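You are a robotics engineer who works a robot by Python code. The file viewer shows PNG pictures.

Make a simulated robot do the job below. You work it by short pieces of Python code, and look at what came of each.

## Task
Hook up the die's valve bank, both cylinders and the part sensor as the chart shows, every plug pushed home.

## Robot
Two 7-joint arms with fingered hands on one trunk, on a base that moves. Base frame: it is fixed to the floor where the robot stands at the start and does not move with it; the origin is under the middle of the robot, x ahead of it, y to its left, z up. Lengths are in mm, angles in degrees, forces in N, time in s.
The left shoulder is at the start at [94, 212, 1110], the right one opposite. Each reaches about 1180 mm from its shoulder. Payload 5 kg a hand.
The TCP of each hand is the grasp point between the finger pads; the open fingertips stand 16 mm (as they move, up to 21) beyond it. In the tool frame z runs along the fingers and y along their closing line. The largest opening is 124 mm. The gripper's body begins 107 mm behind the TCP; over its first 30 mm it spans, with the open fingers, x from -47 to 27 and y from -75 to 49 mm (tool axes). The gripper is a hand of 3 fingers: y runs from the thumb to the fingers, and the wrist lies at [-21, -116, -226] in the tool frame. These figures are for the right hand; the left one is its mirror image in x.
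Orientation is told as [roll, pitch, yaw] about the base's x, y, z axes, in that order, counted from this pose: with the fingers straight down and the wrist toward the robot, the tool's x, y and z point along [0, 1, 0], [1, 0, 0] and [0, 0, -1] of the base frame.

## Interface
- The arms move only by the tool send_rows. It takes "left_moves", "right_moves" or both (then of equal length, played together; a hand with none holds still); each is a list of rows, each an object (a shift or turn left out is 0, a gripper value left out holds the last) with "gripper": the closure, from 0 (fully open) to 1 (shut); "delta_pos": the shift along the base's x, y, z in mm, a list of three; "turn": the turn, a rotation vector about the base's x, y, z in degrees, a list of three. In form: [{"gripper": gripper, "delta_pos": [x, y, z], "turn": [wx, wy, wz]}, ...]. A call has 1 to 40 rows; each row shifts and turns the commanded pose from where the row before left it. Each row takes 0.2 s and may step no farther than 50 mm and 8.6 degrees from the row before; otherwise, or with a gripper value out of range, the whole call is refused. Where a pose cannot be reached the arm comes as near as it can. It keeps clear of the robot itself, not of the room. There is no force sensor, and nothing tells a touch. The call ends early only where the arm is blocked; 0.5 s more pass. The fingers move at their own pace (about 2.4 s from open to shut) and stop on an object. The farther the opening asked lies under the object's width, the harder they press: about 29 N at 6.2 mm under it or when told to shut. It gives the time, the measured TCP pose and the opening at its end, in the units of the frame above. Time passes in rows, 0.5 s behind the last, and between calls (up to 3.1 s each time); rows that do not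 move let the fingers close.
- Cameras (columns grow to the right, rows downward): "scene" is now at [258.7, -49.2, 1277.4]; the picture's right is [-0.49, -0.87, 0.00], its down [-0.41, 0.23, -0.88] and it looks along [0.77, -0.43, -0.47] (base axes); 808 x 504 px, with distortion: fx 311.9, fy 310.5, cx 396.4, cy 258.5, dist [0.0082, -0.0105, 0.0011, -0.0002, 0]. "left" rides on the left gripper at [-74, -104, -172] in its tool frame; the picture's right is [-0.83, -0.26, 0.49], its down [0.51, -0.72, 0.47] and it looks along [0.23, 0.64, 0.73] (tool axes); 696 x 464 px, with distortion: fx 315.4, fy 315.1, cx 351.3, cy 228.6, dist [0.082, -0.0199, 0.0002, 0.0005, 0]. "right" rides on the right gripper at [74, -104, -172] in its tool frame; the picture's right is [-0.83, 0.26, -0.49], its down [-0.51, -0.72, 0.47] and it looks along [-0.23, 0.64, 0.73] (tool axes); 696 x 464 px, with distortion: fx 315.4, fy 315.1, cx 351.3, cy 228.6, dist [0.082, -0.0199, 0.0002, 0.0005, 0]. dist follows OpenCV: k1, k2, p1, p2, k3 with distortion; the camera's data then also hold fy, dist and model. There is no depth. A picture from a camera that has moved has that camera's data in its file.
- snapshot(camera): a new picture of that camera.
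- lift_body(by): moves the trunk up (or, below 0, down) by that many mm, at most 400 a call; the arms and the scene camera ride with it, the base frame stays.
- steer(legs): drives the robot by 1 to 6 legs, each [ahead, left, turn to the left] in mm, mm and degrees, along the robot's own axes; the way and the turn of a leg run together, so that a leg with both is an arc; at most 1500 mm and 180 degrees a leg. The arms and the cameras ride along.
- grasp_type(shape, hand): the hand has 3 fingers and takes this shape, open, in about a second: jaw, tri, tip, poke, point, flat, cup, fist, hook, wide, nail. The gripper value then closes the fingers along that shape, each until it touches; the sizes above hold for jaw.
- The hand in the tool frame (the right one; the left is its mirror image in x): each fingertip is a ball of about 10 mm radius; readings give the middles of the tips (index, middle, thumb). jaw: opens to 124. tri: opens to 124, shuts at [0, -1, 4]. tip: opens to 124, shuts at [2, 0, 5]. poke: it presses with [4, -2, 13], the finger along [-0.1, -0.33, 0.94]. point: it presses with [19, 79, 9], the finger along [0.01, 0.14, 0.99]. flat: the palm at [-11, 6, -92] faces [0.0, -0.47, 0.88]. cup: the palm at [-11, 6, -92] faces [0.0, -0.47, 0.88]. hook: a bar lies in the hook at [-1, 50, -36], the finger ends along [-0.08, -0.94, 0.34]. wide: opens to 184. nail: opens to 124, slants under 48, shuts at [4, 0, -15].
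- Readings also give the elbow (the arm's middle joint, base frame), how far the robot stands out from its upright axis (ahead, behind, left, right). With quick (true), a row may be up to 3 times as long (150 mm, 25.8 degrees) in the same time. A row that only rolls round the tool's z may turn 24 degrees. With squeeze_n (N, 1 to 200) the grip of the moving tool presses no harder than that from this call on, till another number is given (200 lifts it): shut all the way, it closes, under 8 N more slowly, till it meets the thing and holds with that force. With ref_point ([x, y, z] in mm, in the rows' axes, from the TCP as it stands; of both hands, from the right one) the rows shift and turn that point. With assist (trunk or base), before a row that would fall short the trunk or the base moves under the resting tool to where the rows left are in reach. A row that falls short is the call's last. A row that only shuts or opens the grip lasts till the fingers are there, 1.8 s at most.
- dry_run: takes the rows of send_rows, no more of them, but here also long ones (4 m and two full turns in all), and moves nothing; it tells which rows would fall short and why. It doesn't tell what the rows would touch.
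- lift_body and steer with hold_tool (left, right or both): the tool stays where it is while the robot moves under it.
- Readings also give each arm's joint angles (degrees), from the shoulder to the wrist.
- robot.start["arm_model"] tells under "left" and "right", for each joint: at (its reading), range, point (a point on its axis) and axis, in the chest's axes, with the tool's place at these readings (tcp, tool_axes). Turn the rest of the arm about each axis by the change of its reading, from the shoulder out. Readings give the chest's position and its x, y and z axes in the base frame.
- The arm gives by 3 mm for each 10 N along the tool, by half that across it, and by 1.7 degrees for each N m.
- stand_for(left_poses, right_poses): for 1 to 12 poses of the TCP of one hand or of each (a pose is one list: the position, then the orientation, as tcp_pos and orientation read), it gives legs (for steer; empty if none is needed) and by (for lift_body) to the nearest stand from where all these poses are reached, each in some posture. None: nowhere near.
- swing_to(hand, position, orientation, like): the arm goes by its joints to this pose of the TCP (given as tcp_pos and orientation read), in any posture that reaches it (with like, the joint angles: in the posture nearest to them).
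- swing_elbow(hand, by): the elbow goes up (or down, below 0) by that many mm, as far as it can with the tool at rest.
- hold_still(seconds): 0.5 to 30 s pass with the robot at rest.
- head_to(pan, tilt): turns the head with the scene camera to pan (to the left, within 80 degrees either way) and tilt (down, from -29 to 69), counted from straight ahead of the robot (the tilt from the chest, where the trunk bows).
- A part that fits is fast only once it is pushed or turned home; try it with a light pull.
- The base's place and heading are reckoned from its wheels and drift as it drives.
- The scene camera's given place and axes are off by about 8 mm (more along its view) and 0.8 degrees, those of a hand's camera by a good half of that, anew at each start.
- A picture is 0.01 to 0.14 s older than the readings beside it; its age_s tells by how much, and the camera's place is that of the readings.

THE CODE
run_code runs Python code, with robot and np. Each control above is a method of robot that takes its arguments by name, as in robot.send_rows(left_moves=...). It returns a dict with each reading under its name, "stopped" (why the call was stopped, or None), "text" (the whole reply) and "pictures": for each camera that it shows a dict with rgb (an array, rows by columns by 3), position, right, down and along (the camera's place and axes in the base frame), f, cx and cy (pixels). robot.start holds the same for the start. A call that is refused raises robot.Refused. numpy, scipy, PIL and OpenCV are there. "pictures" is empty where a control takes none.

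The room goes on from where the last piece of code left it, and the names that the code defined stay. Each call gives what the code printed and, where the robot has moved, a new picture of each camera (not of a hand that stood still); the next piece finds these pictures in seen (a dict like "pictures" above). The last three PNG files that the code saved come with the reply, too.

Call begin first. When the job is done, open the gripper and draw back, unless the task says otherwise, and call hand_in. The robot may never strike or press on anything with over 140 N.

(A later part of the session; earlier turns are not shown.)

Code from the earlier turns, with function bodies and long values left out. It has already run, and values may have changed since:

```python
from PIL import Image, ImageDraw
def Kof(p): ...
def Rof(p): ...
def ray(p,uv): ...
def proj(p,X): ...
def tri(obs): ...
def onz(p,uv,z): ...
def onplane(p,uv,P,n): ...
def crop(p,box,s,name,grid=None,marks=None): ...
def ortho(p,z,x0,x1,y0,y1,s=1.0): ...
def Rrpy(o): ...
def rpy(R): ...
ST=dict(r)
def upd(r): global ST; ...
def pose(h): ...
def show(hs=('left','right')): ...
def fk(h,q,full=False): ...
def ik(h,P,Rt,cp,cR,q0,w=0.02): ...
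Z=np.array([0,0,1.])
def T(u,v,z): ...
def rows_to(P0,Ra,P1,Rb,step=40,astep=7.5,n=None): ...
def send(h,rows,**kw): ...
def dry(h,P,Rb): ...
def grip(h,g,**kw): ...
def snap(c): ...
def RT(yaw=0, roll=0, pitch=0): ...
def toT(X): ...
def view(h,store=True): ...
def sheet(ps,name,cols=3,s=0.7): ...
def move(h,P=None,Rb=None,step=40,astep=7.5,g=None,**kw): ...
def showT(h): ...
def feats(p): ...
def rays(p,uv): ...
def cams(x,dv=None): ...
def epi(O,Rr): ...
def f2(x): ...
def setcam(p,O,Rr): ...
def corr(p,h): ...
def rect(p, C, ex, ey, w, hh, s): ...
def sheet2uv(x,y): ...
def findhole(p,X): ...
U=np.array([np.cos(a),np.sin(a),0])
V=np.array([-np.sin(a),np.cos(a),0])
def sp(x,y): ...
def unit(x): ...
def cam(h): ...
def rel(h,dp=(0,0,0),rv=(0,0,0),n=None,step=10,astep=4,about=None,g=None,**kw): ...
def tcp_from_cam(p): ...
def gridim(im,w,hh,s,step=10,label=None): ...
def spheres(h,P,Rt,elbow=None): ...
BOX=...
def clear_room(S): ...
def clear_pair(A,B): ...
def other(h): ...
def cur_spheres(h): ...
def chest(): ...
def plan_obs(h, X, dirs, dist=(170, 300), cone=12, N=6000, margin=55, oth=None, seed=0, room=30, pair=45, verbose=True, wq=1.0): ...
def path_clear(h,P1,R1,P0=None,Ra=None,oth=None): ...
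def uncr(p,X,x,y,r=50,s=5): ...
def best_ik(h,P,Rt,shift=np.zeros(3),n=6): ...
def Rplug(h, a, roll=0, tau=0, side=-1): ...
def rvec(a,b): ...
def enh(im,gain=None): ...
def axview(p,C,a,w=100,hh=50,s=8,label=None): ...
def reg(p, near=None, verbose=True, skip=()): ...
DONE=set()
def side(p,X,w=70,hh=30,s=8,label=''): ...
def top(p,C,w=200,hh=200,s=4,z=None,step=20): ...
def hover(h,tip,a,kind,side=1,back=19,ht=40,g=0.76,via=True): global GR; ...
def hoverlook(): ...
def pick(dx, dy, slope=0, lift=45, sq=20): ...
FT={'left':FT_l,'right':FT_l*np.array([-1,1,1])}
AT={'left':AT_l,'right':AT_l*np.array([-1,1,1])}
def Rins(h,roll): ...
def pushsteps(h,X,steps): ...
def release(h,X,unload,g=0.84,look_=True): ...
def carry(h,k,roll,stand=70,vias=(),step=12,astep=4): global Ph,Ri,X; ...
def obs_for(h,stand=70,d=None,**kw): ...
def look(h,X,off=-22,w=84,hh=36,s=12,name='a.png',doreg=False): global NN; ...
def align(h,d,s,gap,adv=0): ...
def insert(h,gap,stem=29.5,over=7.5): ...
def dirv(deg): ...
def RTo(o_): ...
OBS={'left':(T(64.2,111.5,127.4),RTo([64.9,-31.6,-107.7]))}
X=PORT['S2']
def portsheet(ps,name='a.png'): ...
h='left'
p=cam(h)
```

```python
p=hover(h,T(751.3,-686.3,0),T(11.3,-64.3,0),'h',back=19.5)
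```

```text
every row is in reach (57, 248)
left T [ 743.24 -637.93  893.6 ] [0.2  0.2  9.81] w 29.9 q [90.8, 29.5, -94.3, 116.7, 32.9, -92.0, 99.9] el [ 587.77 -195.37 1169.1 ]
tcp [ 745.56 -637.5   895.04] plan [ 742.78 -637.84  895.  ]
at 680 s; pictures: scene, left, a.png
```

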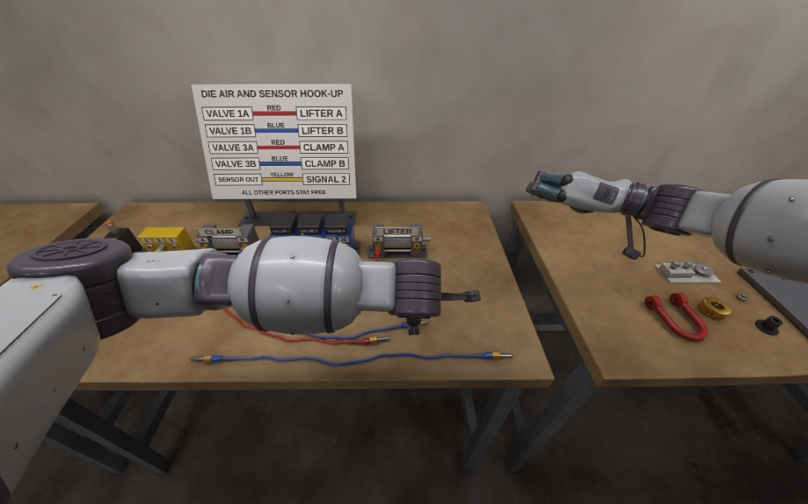

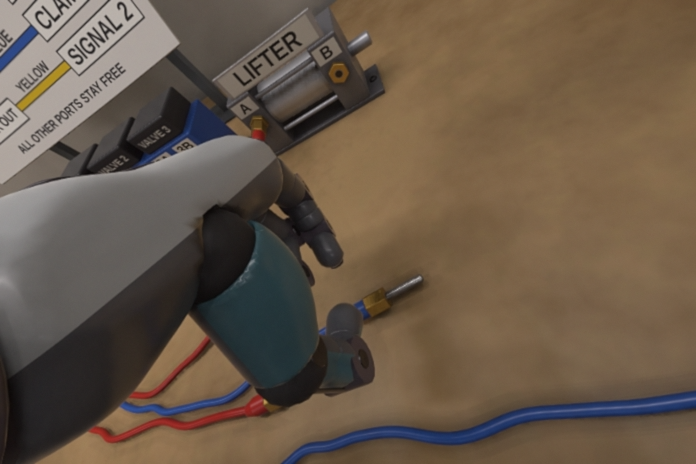

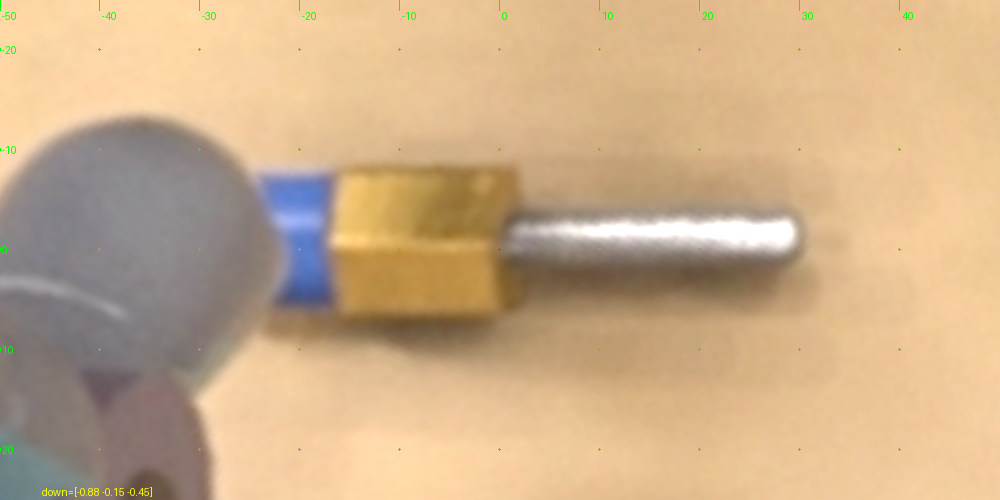

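```python
pick(0.7,-1.0,slope=-0.008,lift=100)
if ST['left_gripper_width']>3:
    ok=carry(h,'3B',-25,stand=62,vias=[(T(790,-590,975),Rplug(h,dirv(-55),side=1,roll=-6)),(T(850,-500,975),Rplug(h,dirv(-20),side=1,roll=-18,tau=4)),(T(885,-470,945),Rins(h,-25))])
    print(ST['left_fingertips'])
o=(X+OBS['right'][0],OBS['right'][1])
pc=path_clear('right',o[0]-60*V+30*Z-40*U,o[1]);print(pc,path_clear('right',*o),dry('right',*o).split('\n')[0])
```

```text
left T [ 742.56 -638.58  854.9 ] [ 0.1   0.2  10.41] w 30.0 q [88.1, 28.9, -96.2, 114.3, 29.6, -90.0, 101.2] el [ 579.62 -201.44 1148.2 ]
widths [9.2, 6.1, 4.9, 4.6, 4.1, 4.1]
left T [ 743.15 -639.48  956.8 ] [ 0.    0.1  10.21] w 4.1 q [94.1, 29.7, -90.4, 119.6, 37.9, -96.3, 99.0] el [ 597.68 -197.93 1195.4 ]
every row is in reach
left T [ 893.85 -472.12  901.6 ] [-7.3  25.1  90.21] w 2.8 q [85.4, 36.2, -74.3, 91.9, 58.6, -97.5, 146.5] el [ 553.45 -149.13 1152.2 ]
[[-9.7, 10.7, -12.9], [14.2, -2.6, -71.0], [-3.5, -16.5, -15.5]]
(61, 93) (31, 48) every row is in reach
at 698 s; pictures: scene, left, a.png
```

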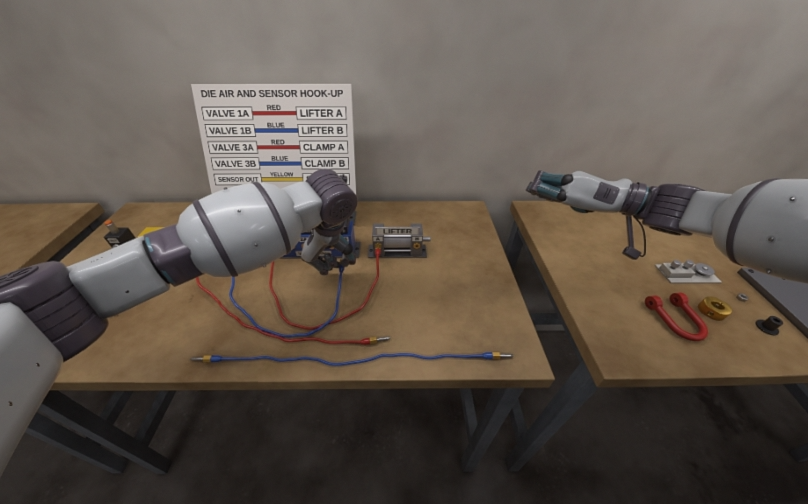

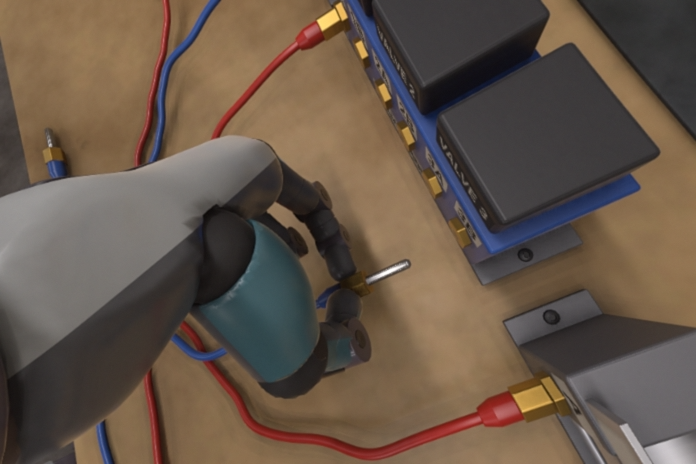

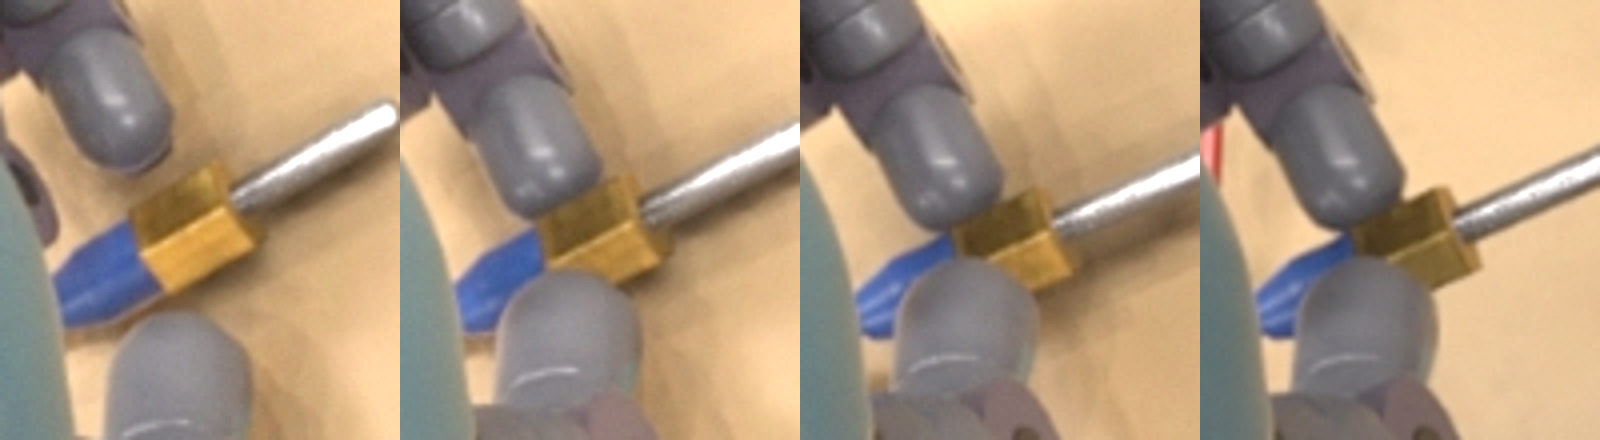

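```python
move('right',o[0]-60*V+30*Z-40*U,o[1],step=30);move('right',*o,step=15);showT('right')
rel(h,16*U,step=8);showT(h)
pl,pr=look(h,X,off=-28);print(ST['left_fingertips'])
```

```text
right T [1043.93 -582.46 1036.  ] [-64.7  -31.3  107.61] w 6.7 q [98.8, 32.7, -101.8, 75.5, 43.1, 26.8, -11.4] el [  581.08 -1055.94  1225.3 ]
left T [ 909.51 -471.35  900.9 ] [-7.3  25.1  90.21] w 3.5 q [85.7, 35.0, -74.1, 89.0, 58.4, -96.9, 144.8] el [ 557.85 -153.13 1153.6 ]
[[-9.7, 10.7, -12.9], [14.2, -2.6, -71.0], [-5.2, -15.5, -16.1]]
at 703 s; pictures: scene, right, left, a.png
```

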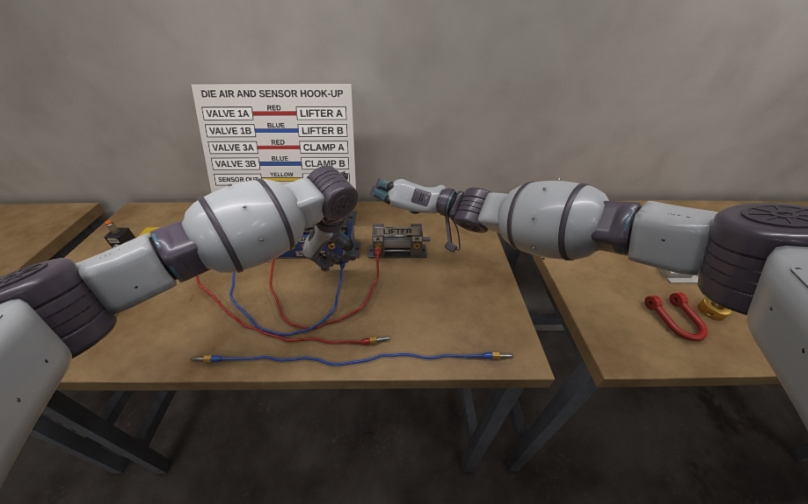

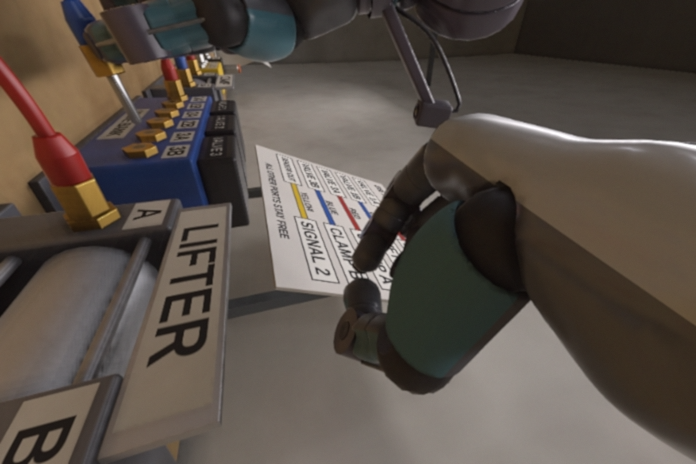

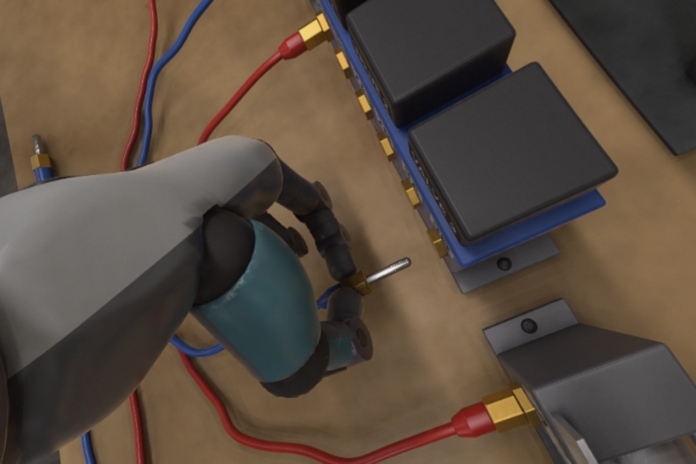

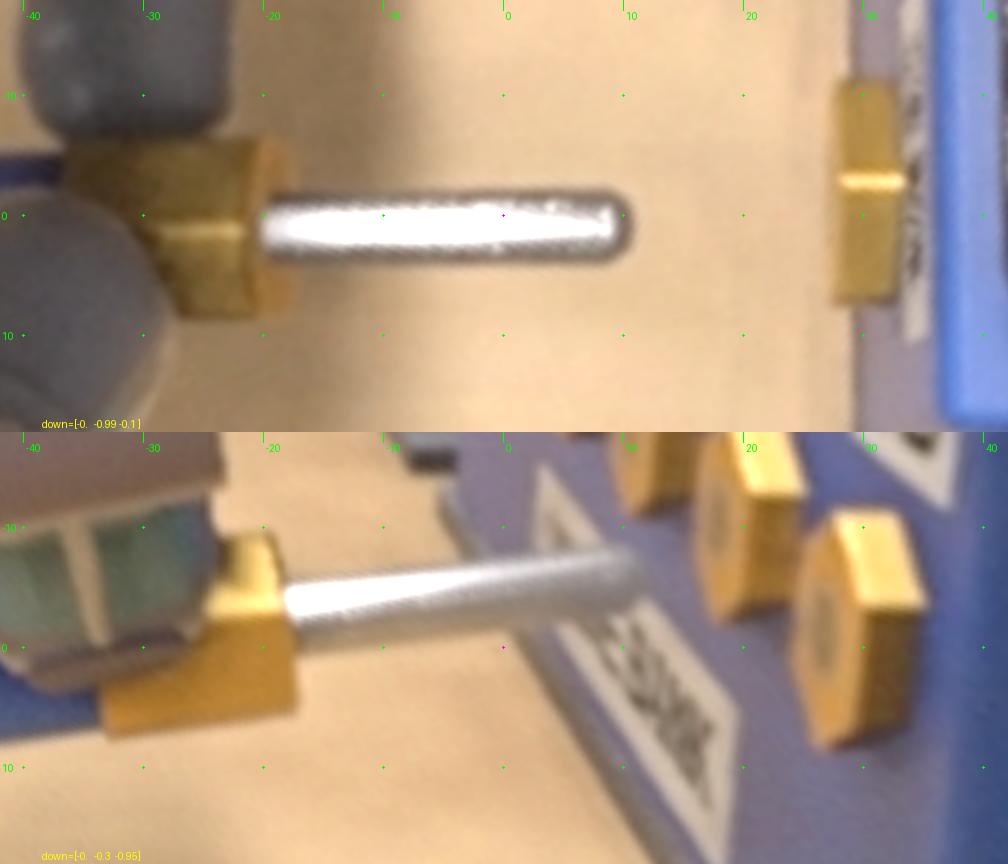

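```python
align(h,[2.7,-4.3],[0,-0.118],16,adv=11)
pl,pr=look(h,X,off=-20);print(ST['left_fingertips'])
```

```text
offset v,z [-3.28  5.54] slope deg [-0.75  7.32]
left T [ 919.95 -467.98  901.7 ] [ 0.4  24.7  94.21] w 3.5 q [87.1, 31.7, -73.2, 81.2, 63.0, -101.1, 140.3] el [ 574.67 -180.81 1159.8 ]
[[-9.7, 10.7, -12.9], [14.2, -2.6, -71.0], [-5.2, -15.5, -16.1]]
at 706 s; pictures: scene, left, a.png
```

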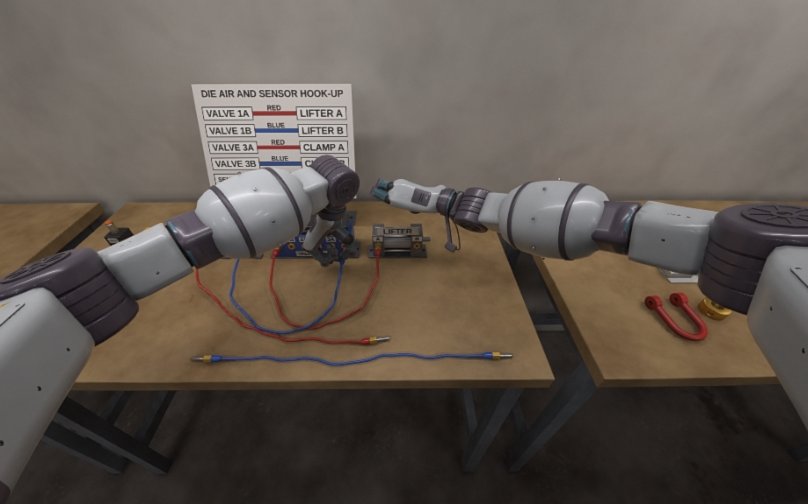

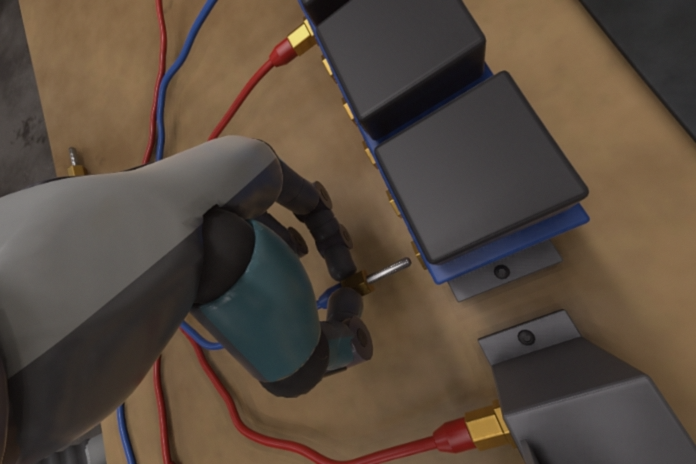

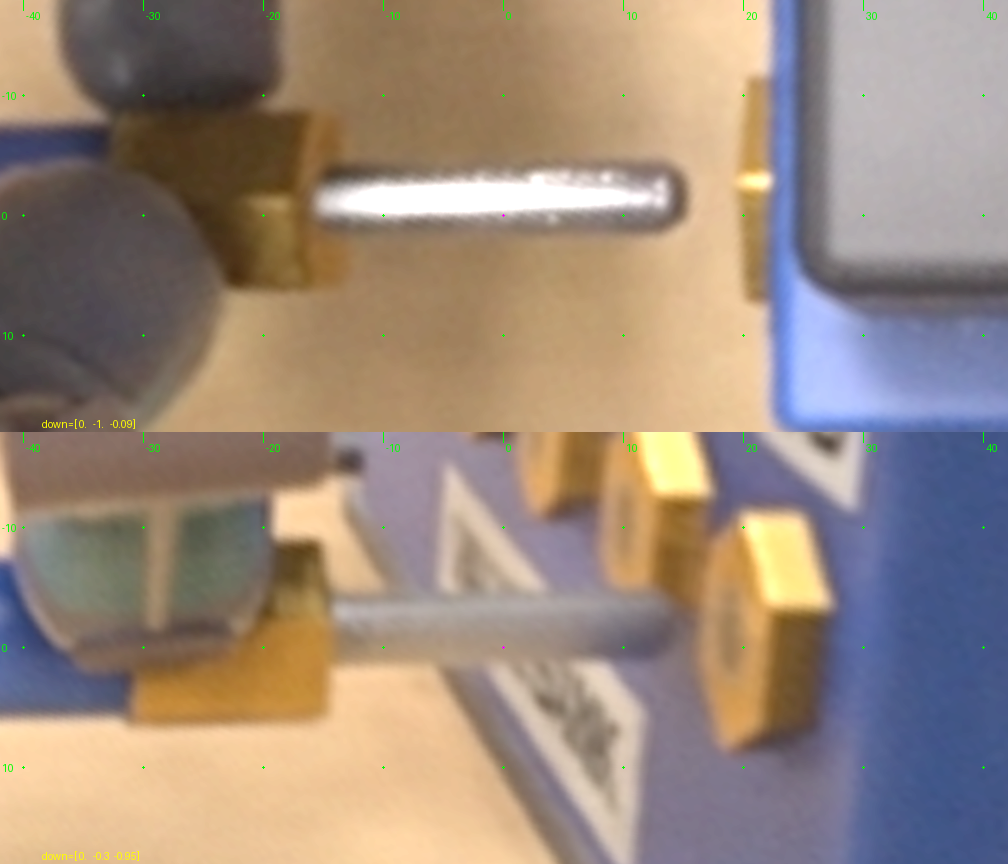

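```python
showT('left'); showT('right'); print(h,X,toT(X),DONE, FT, AT)
look(h,X,off=-22)
```

```text
left T [ 919.95 -467.98  901.7 ] [ 0.4  24.7  94.21] w 3.5 q [87.1, 31.7, -73.2, 81.2, 63.0, -101.1, 140.3] el [ 574.67 -180.81 1159.8 ]
right T [1043.8  -582.29 1035.9 ] [-64.7  -31.3  107.61] w 6.7 q [98.8, 32.7, -101.8, 75.6, 43.1, 26.7, -11.4] el [  581.08 -1055.94  1225.3 ]
left [ 863.24 -655.76  909.47] [ 977.58 -468.54  909.47] {'S2', 'LA', 'SO', '1A', 'CB', 'CA'} {'left': array([-21.37,  -2.85,  -4.56]), 'right': array([19.85, -1.77, -6.37])} {'left': array([-0.99, -0.  ,  0.13]), 'right': array([0.99, 0.01, 0.17])}
at 706 s; pictures: a.png
```

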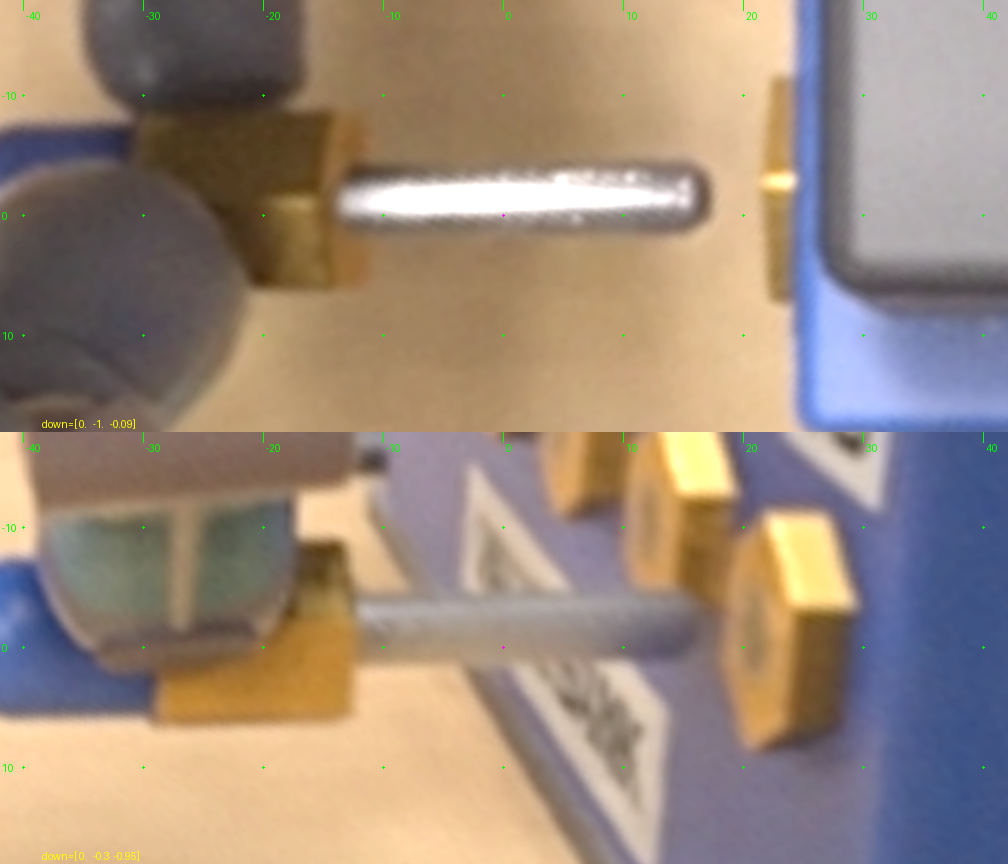

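```python
rel(h,0.4*V-0.3*Z,step=2)
u0=pose(h)[0]@U;tot=0;ims=[]
for d in (10,11):
    rel(h,d*U,step=2);tot+=d;lag=tot-(pose(h)[0]@U-u0);print(tot,'lag',round(lag,1),ST[h+'_gripper_width'])
    ims+=[side(cam(other(h)),X,label='cmd %.1f'%tot),side(cam(h),X)]
    if lag>4:break
sheet(ims,'b.png',cols=2,s=1)
look(h,X,off=-22);showT(h)
```

```text
10 lag 0.7 3.5
21 lag 1.2 3.5
left T [ 940.48 -467.03  901.9 ] [ 0.4  24.7  94.21] w 3.5 q [87.8, 29.8, -73.1, 76.8, 62.4, -100.4, 137.8] el [ 586.19 -193.65 1158.5 ]
at 709 s; pictures: scene, left, b.png, a.png
```

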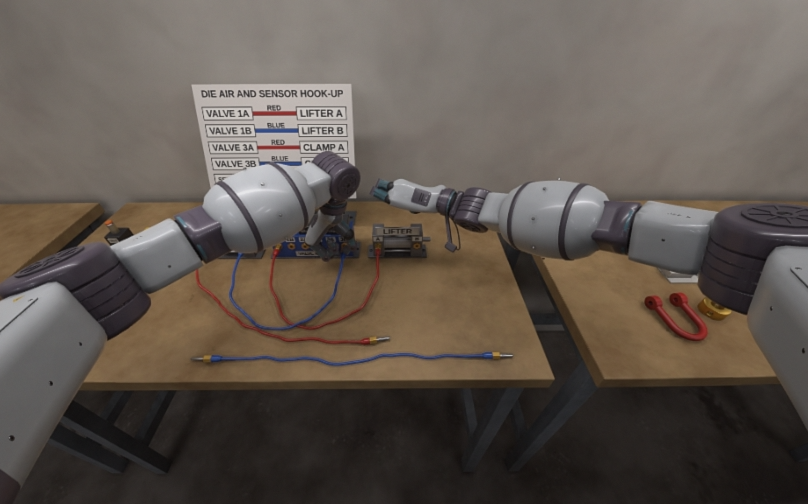

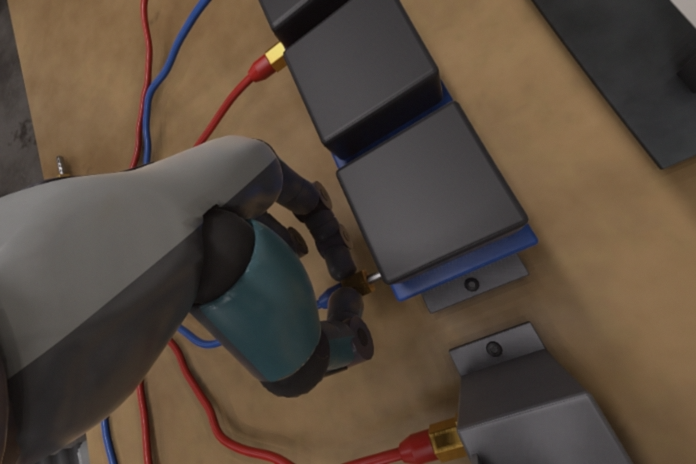

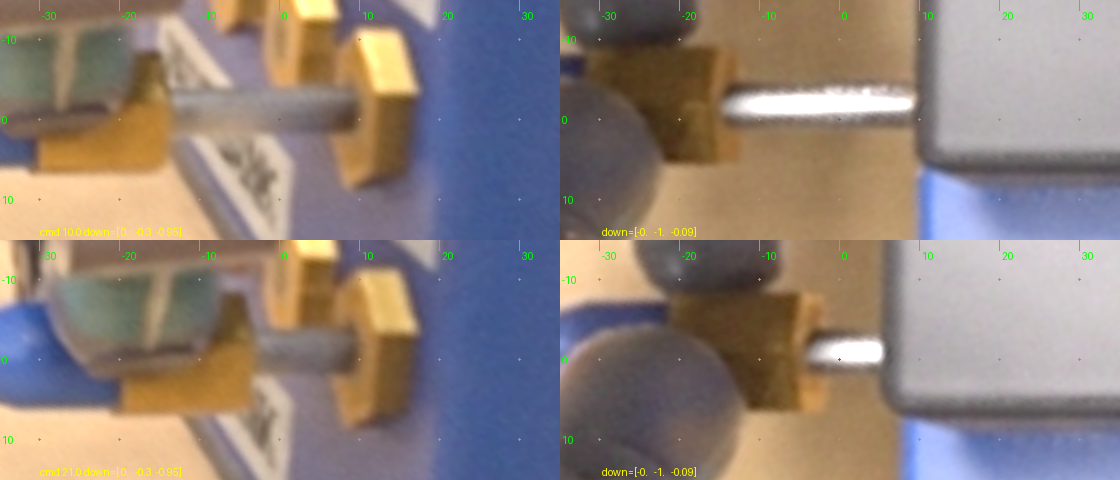

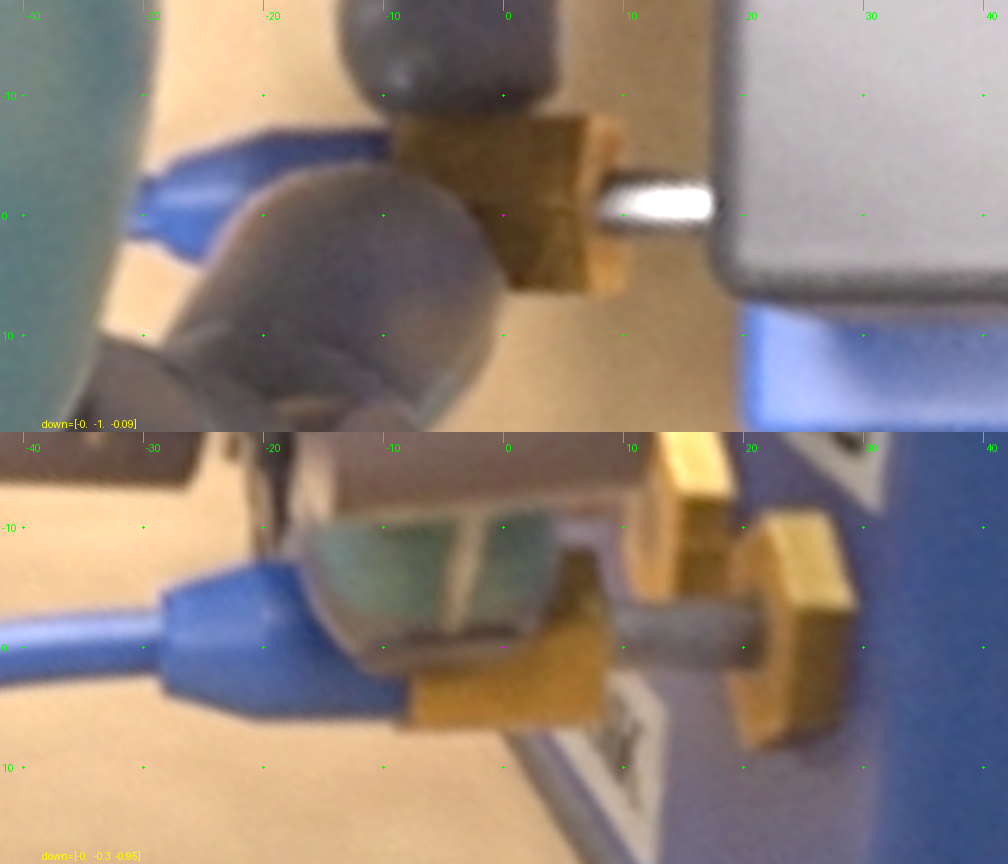

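```python
grip(h,0.82)
gap=13
Ri=Rins(h,-25);Pn=X-gap*U-Ri@FT[h]-2*U
print(toT(Pn),dry(h,Pn,Ri).split('\n')[0])
move(h,Pn,Ri,step=5,astep=3);showT(h)
look(h,X,off=-22)
```

```text
[ 941.98 -469.15  901.67] every row is in reach
left T [ 941.81 -470.02  901.5 ] [-7.3  24.9  90.41] w 22.7 q [87.2, 32.3, -74.3, 82.7, 58.2, -95.9, 141.8] el [ 573.09 -179.09 1156.7 ]
at 712 s; pictures: scene, left, a.png
```

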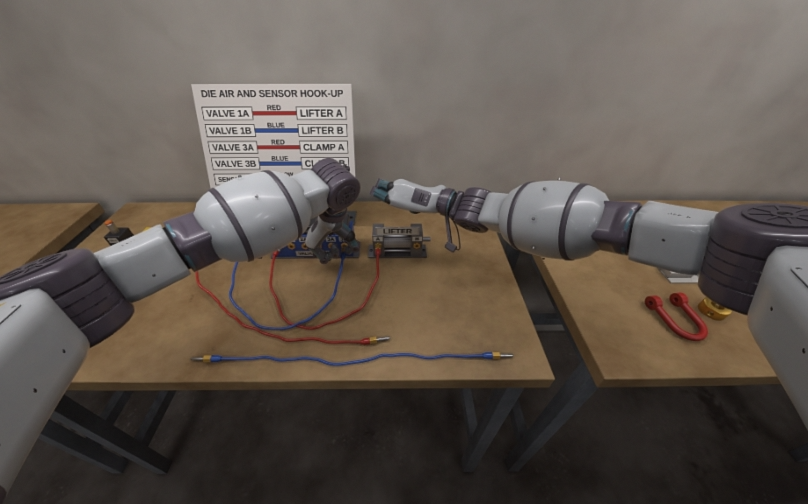

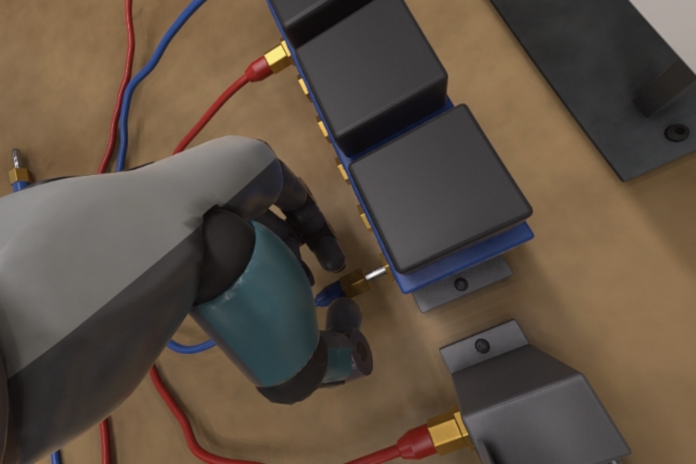

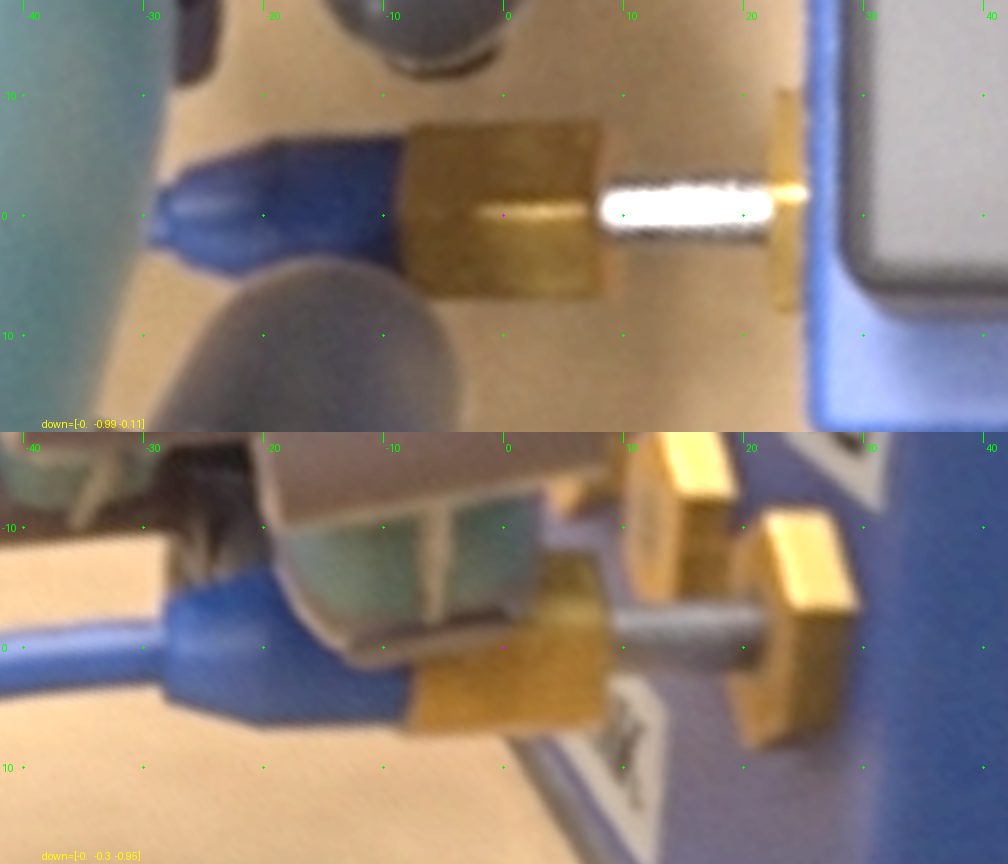

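```python
rel(h,0.8*V,step=2)
grip(h,1.0,squeeze_n=8)
for s_ in (18,29):
    rel(h,g=1.0,n=3,squeeze_n=s_);print(ST[h+'_gripper_width'])
pushsteps(h,X,(0,13.5,4.5,3))
```

```text
4.2
3.4
left T [ 941.72 -468.1   900.6 ] [-7.2  25.   90.71] w 3.4 q [87.1, 32.5, -74.2, 82.7, 58.3, -95.9, 141.9] el [ 573.68 -172.03 1157.7 ]
left T [ 952.14 -470.14  900.7 ] [-7.1  24.8  90.71] w 2.2 q [87.4, 31.5, -74.0, 80.4, 58.1, -95.6, 140.7] el [ 578.46 -186.87 1159.8 ]
left T [ 956.52 -468.12  900.9 ] [-7.1  24.8  90.71] w 2.2 q [87.5, 31.1, -73.9, 79.4, 58.0, -95.5, 140.1] el [ 575.47 -187.69 1158.5 ]
left T [ 958.76 -467.56  901.5 ] [-7.1  24.8  90.71] w 2.2 q [87.5, 30.9, -73.9, 79.0, 58.0, -95.4, 139.9] el [ 580.44 -186.57 1157.1 ]
at 719 s; pictures: scene, left, a.png
```

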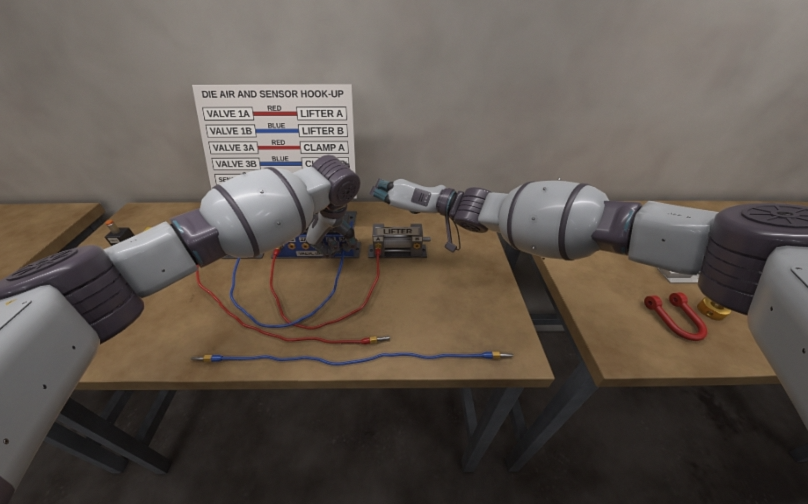

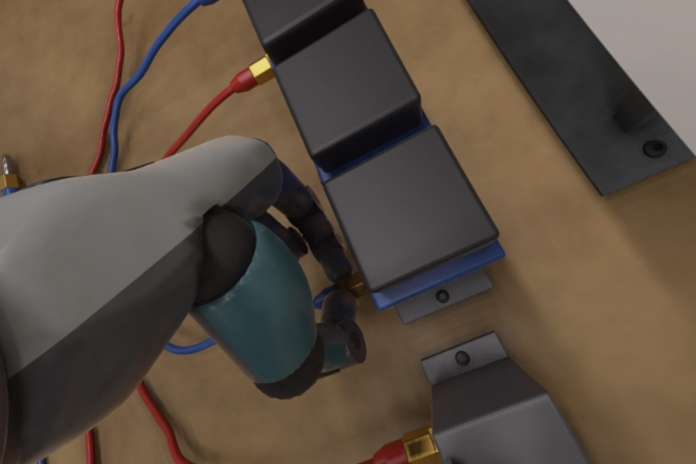

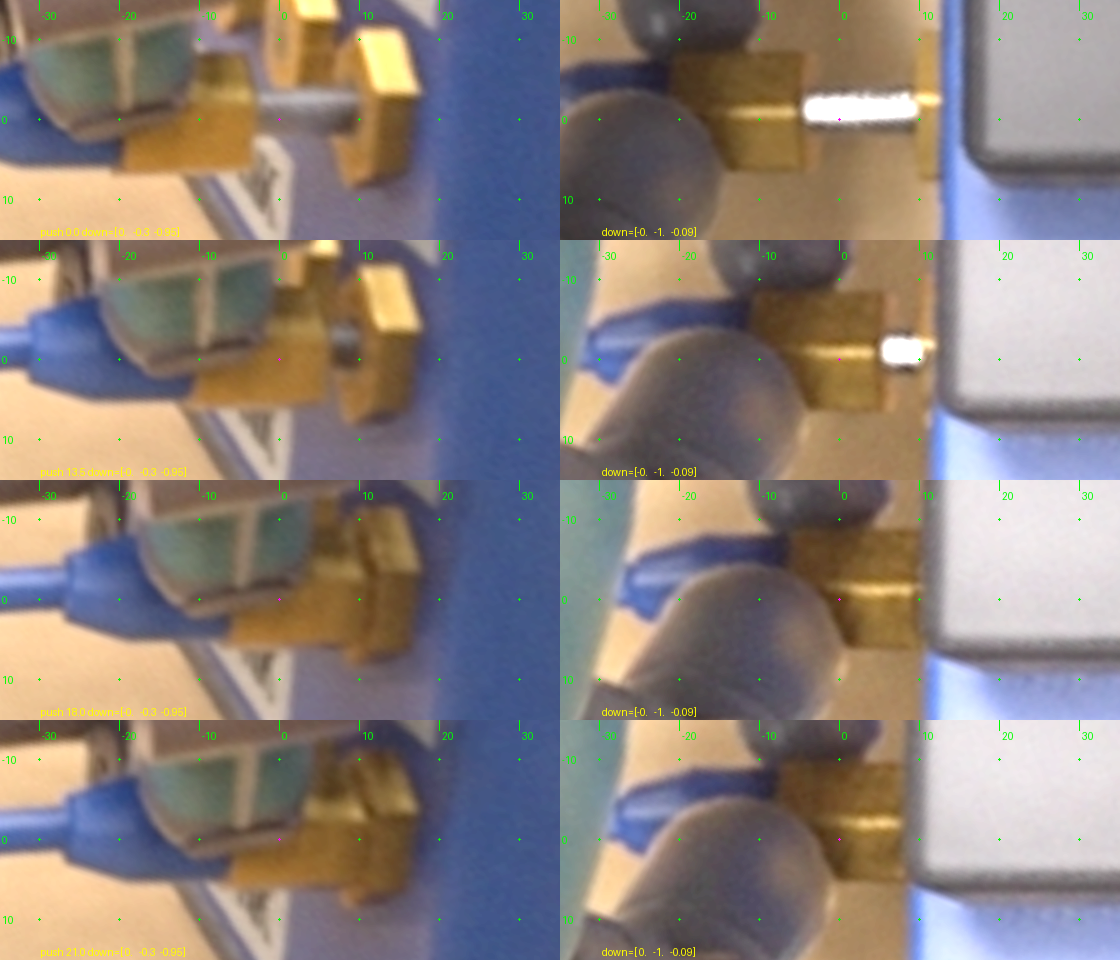

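```python
release(h,X,6.0);DONE.add('3B')
```

```text
left T [ 910.83 -441.98  959.2 ] [-7.4  24.9  90.61] w 20.3 q [88.5, 37.9, -71.6, 91.3, 61.1, -100.9, 143.2] el [ 552.97 -139.84 1181.7 ]
at 724 s; pictures: scene, left, a.png
```

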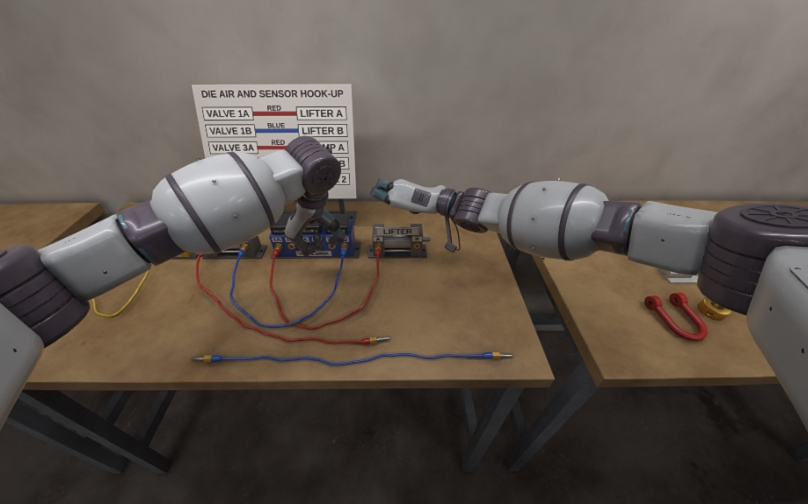

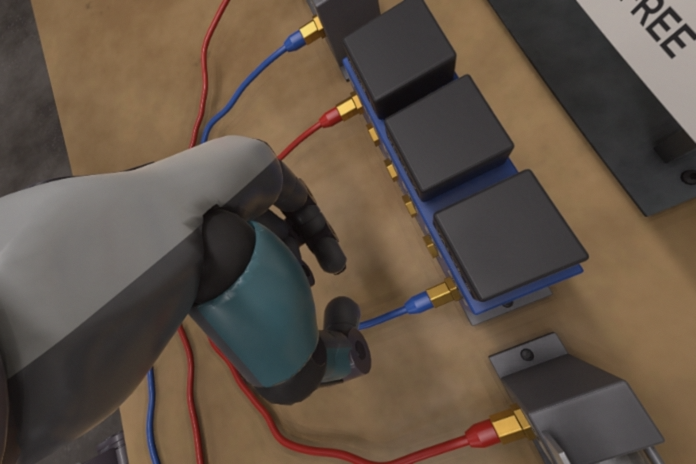

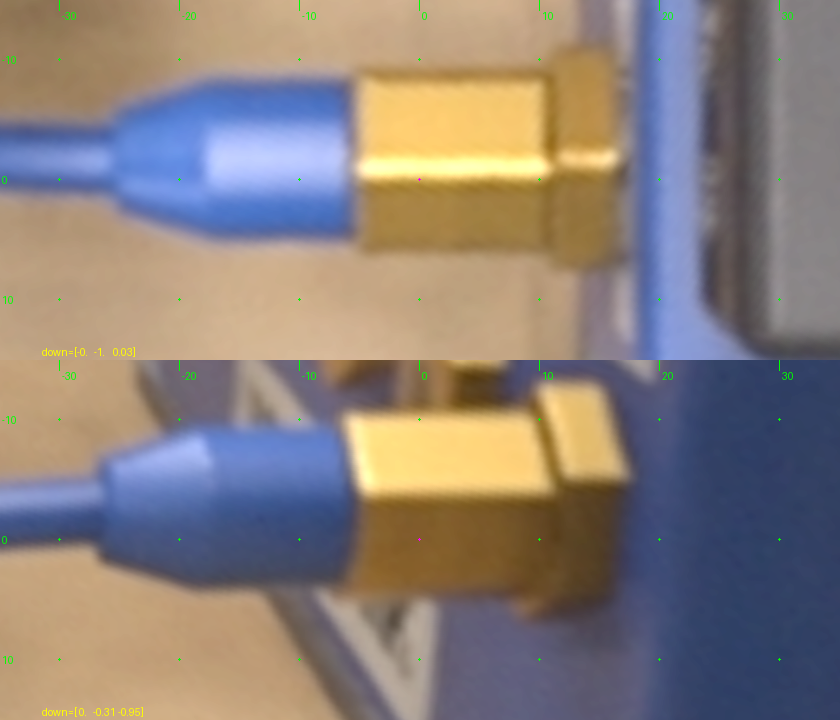

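```python
print(OBS)
rel('right',-250*V+70*Z-100*U,step=25);showT('right')
P=T(800,-540,1010);R=RT(0,0,0)
print(pose('left')[1])
Rg=Rplug('left',-V,side=1);print(dry('left',P,Rg).split('\n')[0],path_clear('left',P,Rg))
```

```text
{'left': (array([ 85.33,  96.29, 127.4 ]), array([[ 0.6 , -0.42,  0.68],
       [ 0.21, -0.74, -0.64],
       [ 0.77,  0.52, -0.36]])), 'right': (array([  40.44, -122.14,  127.4 ]), array([[-0.47, -0.09,  0.88],
       [ 0.43,  0.85,  0.32],
       [-0.77,  0.52, -0.36]]))}
right T [ 940.47 -831.59 1106.1 ] [-64.8  -31.1  107.71] w 6.7 q [110.4, 60.3, -112.0, 92.1, 33.1, 37.1, 0.4] el [  434.39 -1223.4   1303.  ]
[[-0.98  0.17  0.05]
 [ 0.14  0.89 -0.43]
 [-0.12 -0.42 -0.9 ]]
every row is in reach (54, 200)
at 727 s; pictures: scene, right
```

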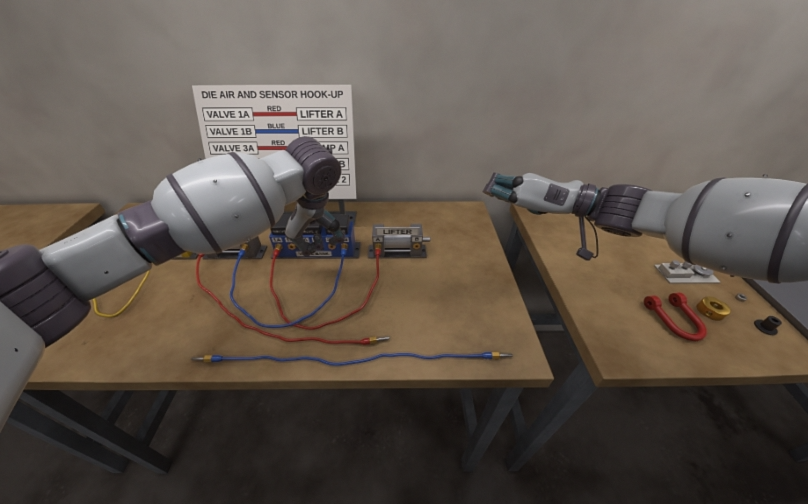

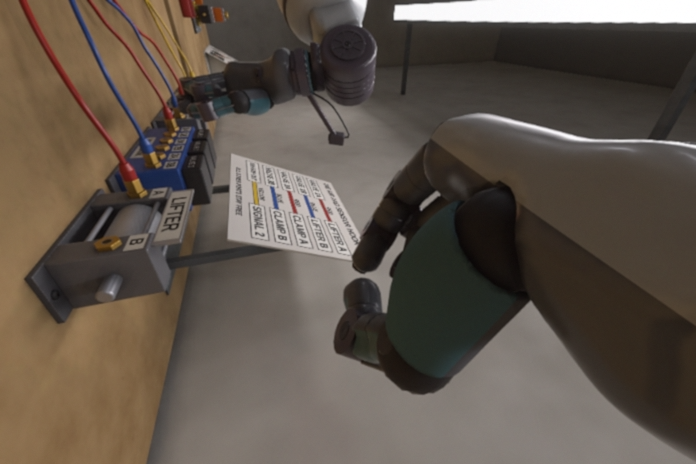

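```python
h='left'
move(h,T(860,-470,1010),pose(h)[1],step=25)
move(h,T(720,-545,990),Rg,step=25,astep=6);showT(h)
p=cam(h)
im=top(p,T(700,-560,867.4),w=200,hh=160,s=5)
Image.fromarray(np.array(im)).save('a.png')
```

```text
left T [ 721.18 -545.99  988.5 ] [ 0.4   0.2  -0.49] w 20.3 q [97.2, 45.2, -90.1, 129.6, 40.6, -86.1, 86.4] el [ 533.35  -89.05 1231.2 ]
at 732 s; pictures: scene, left, a.png
```

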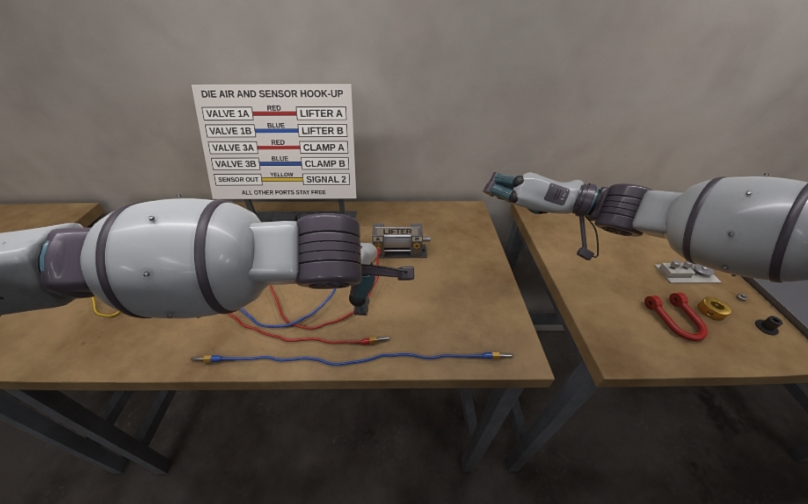

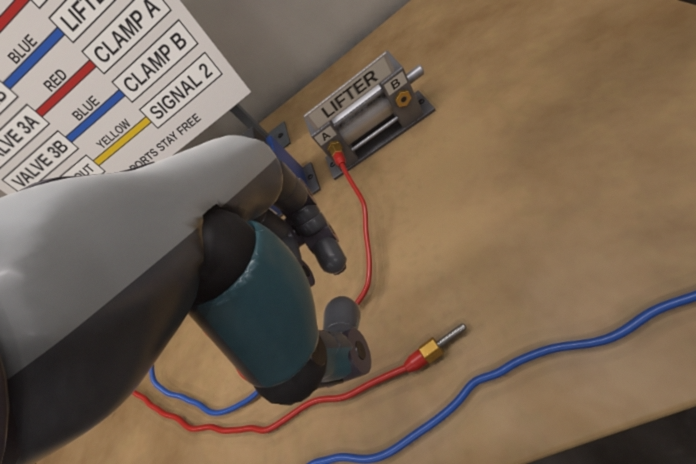

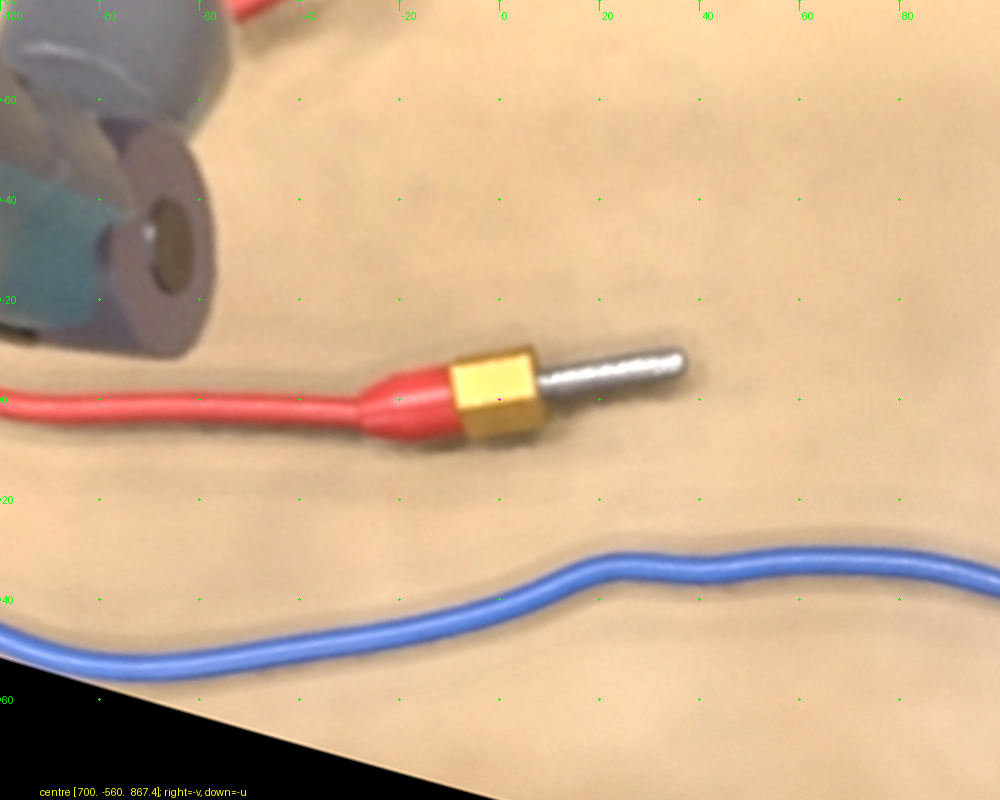

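```python
p=hover(h,T(707.8,-597.5,0),T(10.4,-65.5,0)-T(0,0,0),'h',back=19.5,g=0.78)
```

```text
every row is in reach (57, 266)
left T [ 698.82 -549.46  894.4 ] [0.2  0.3  9.01] w 27.1 q [89.3, 41.8, -95.0, 127.4, 30.1, -90.1, 98.6] el [ 536.03 -110.04 1175.7 ]
tcp [ 700.2  -549.63  895.67] plan [ 700.08 -548.91  895.  ]
at 735 s; pictures: scene, left, a.png
```

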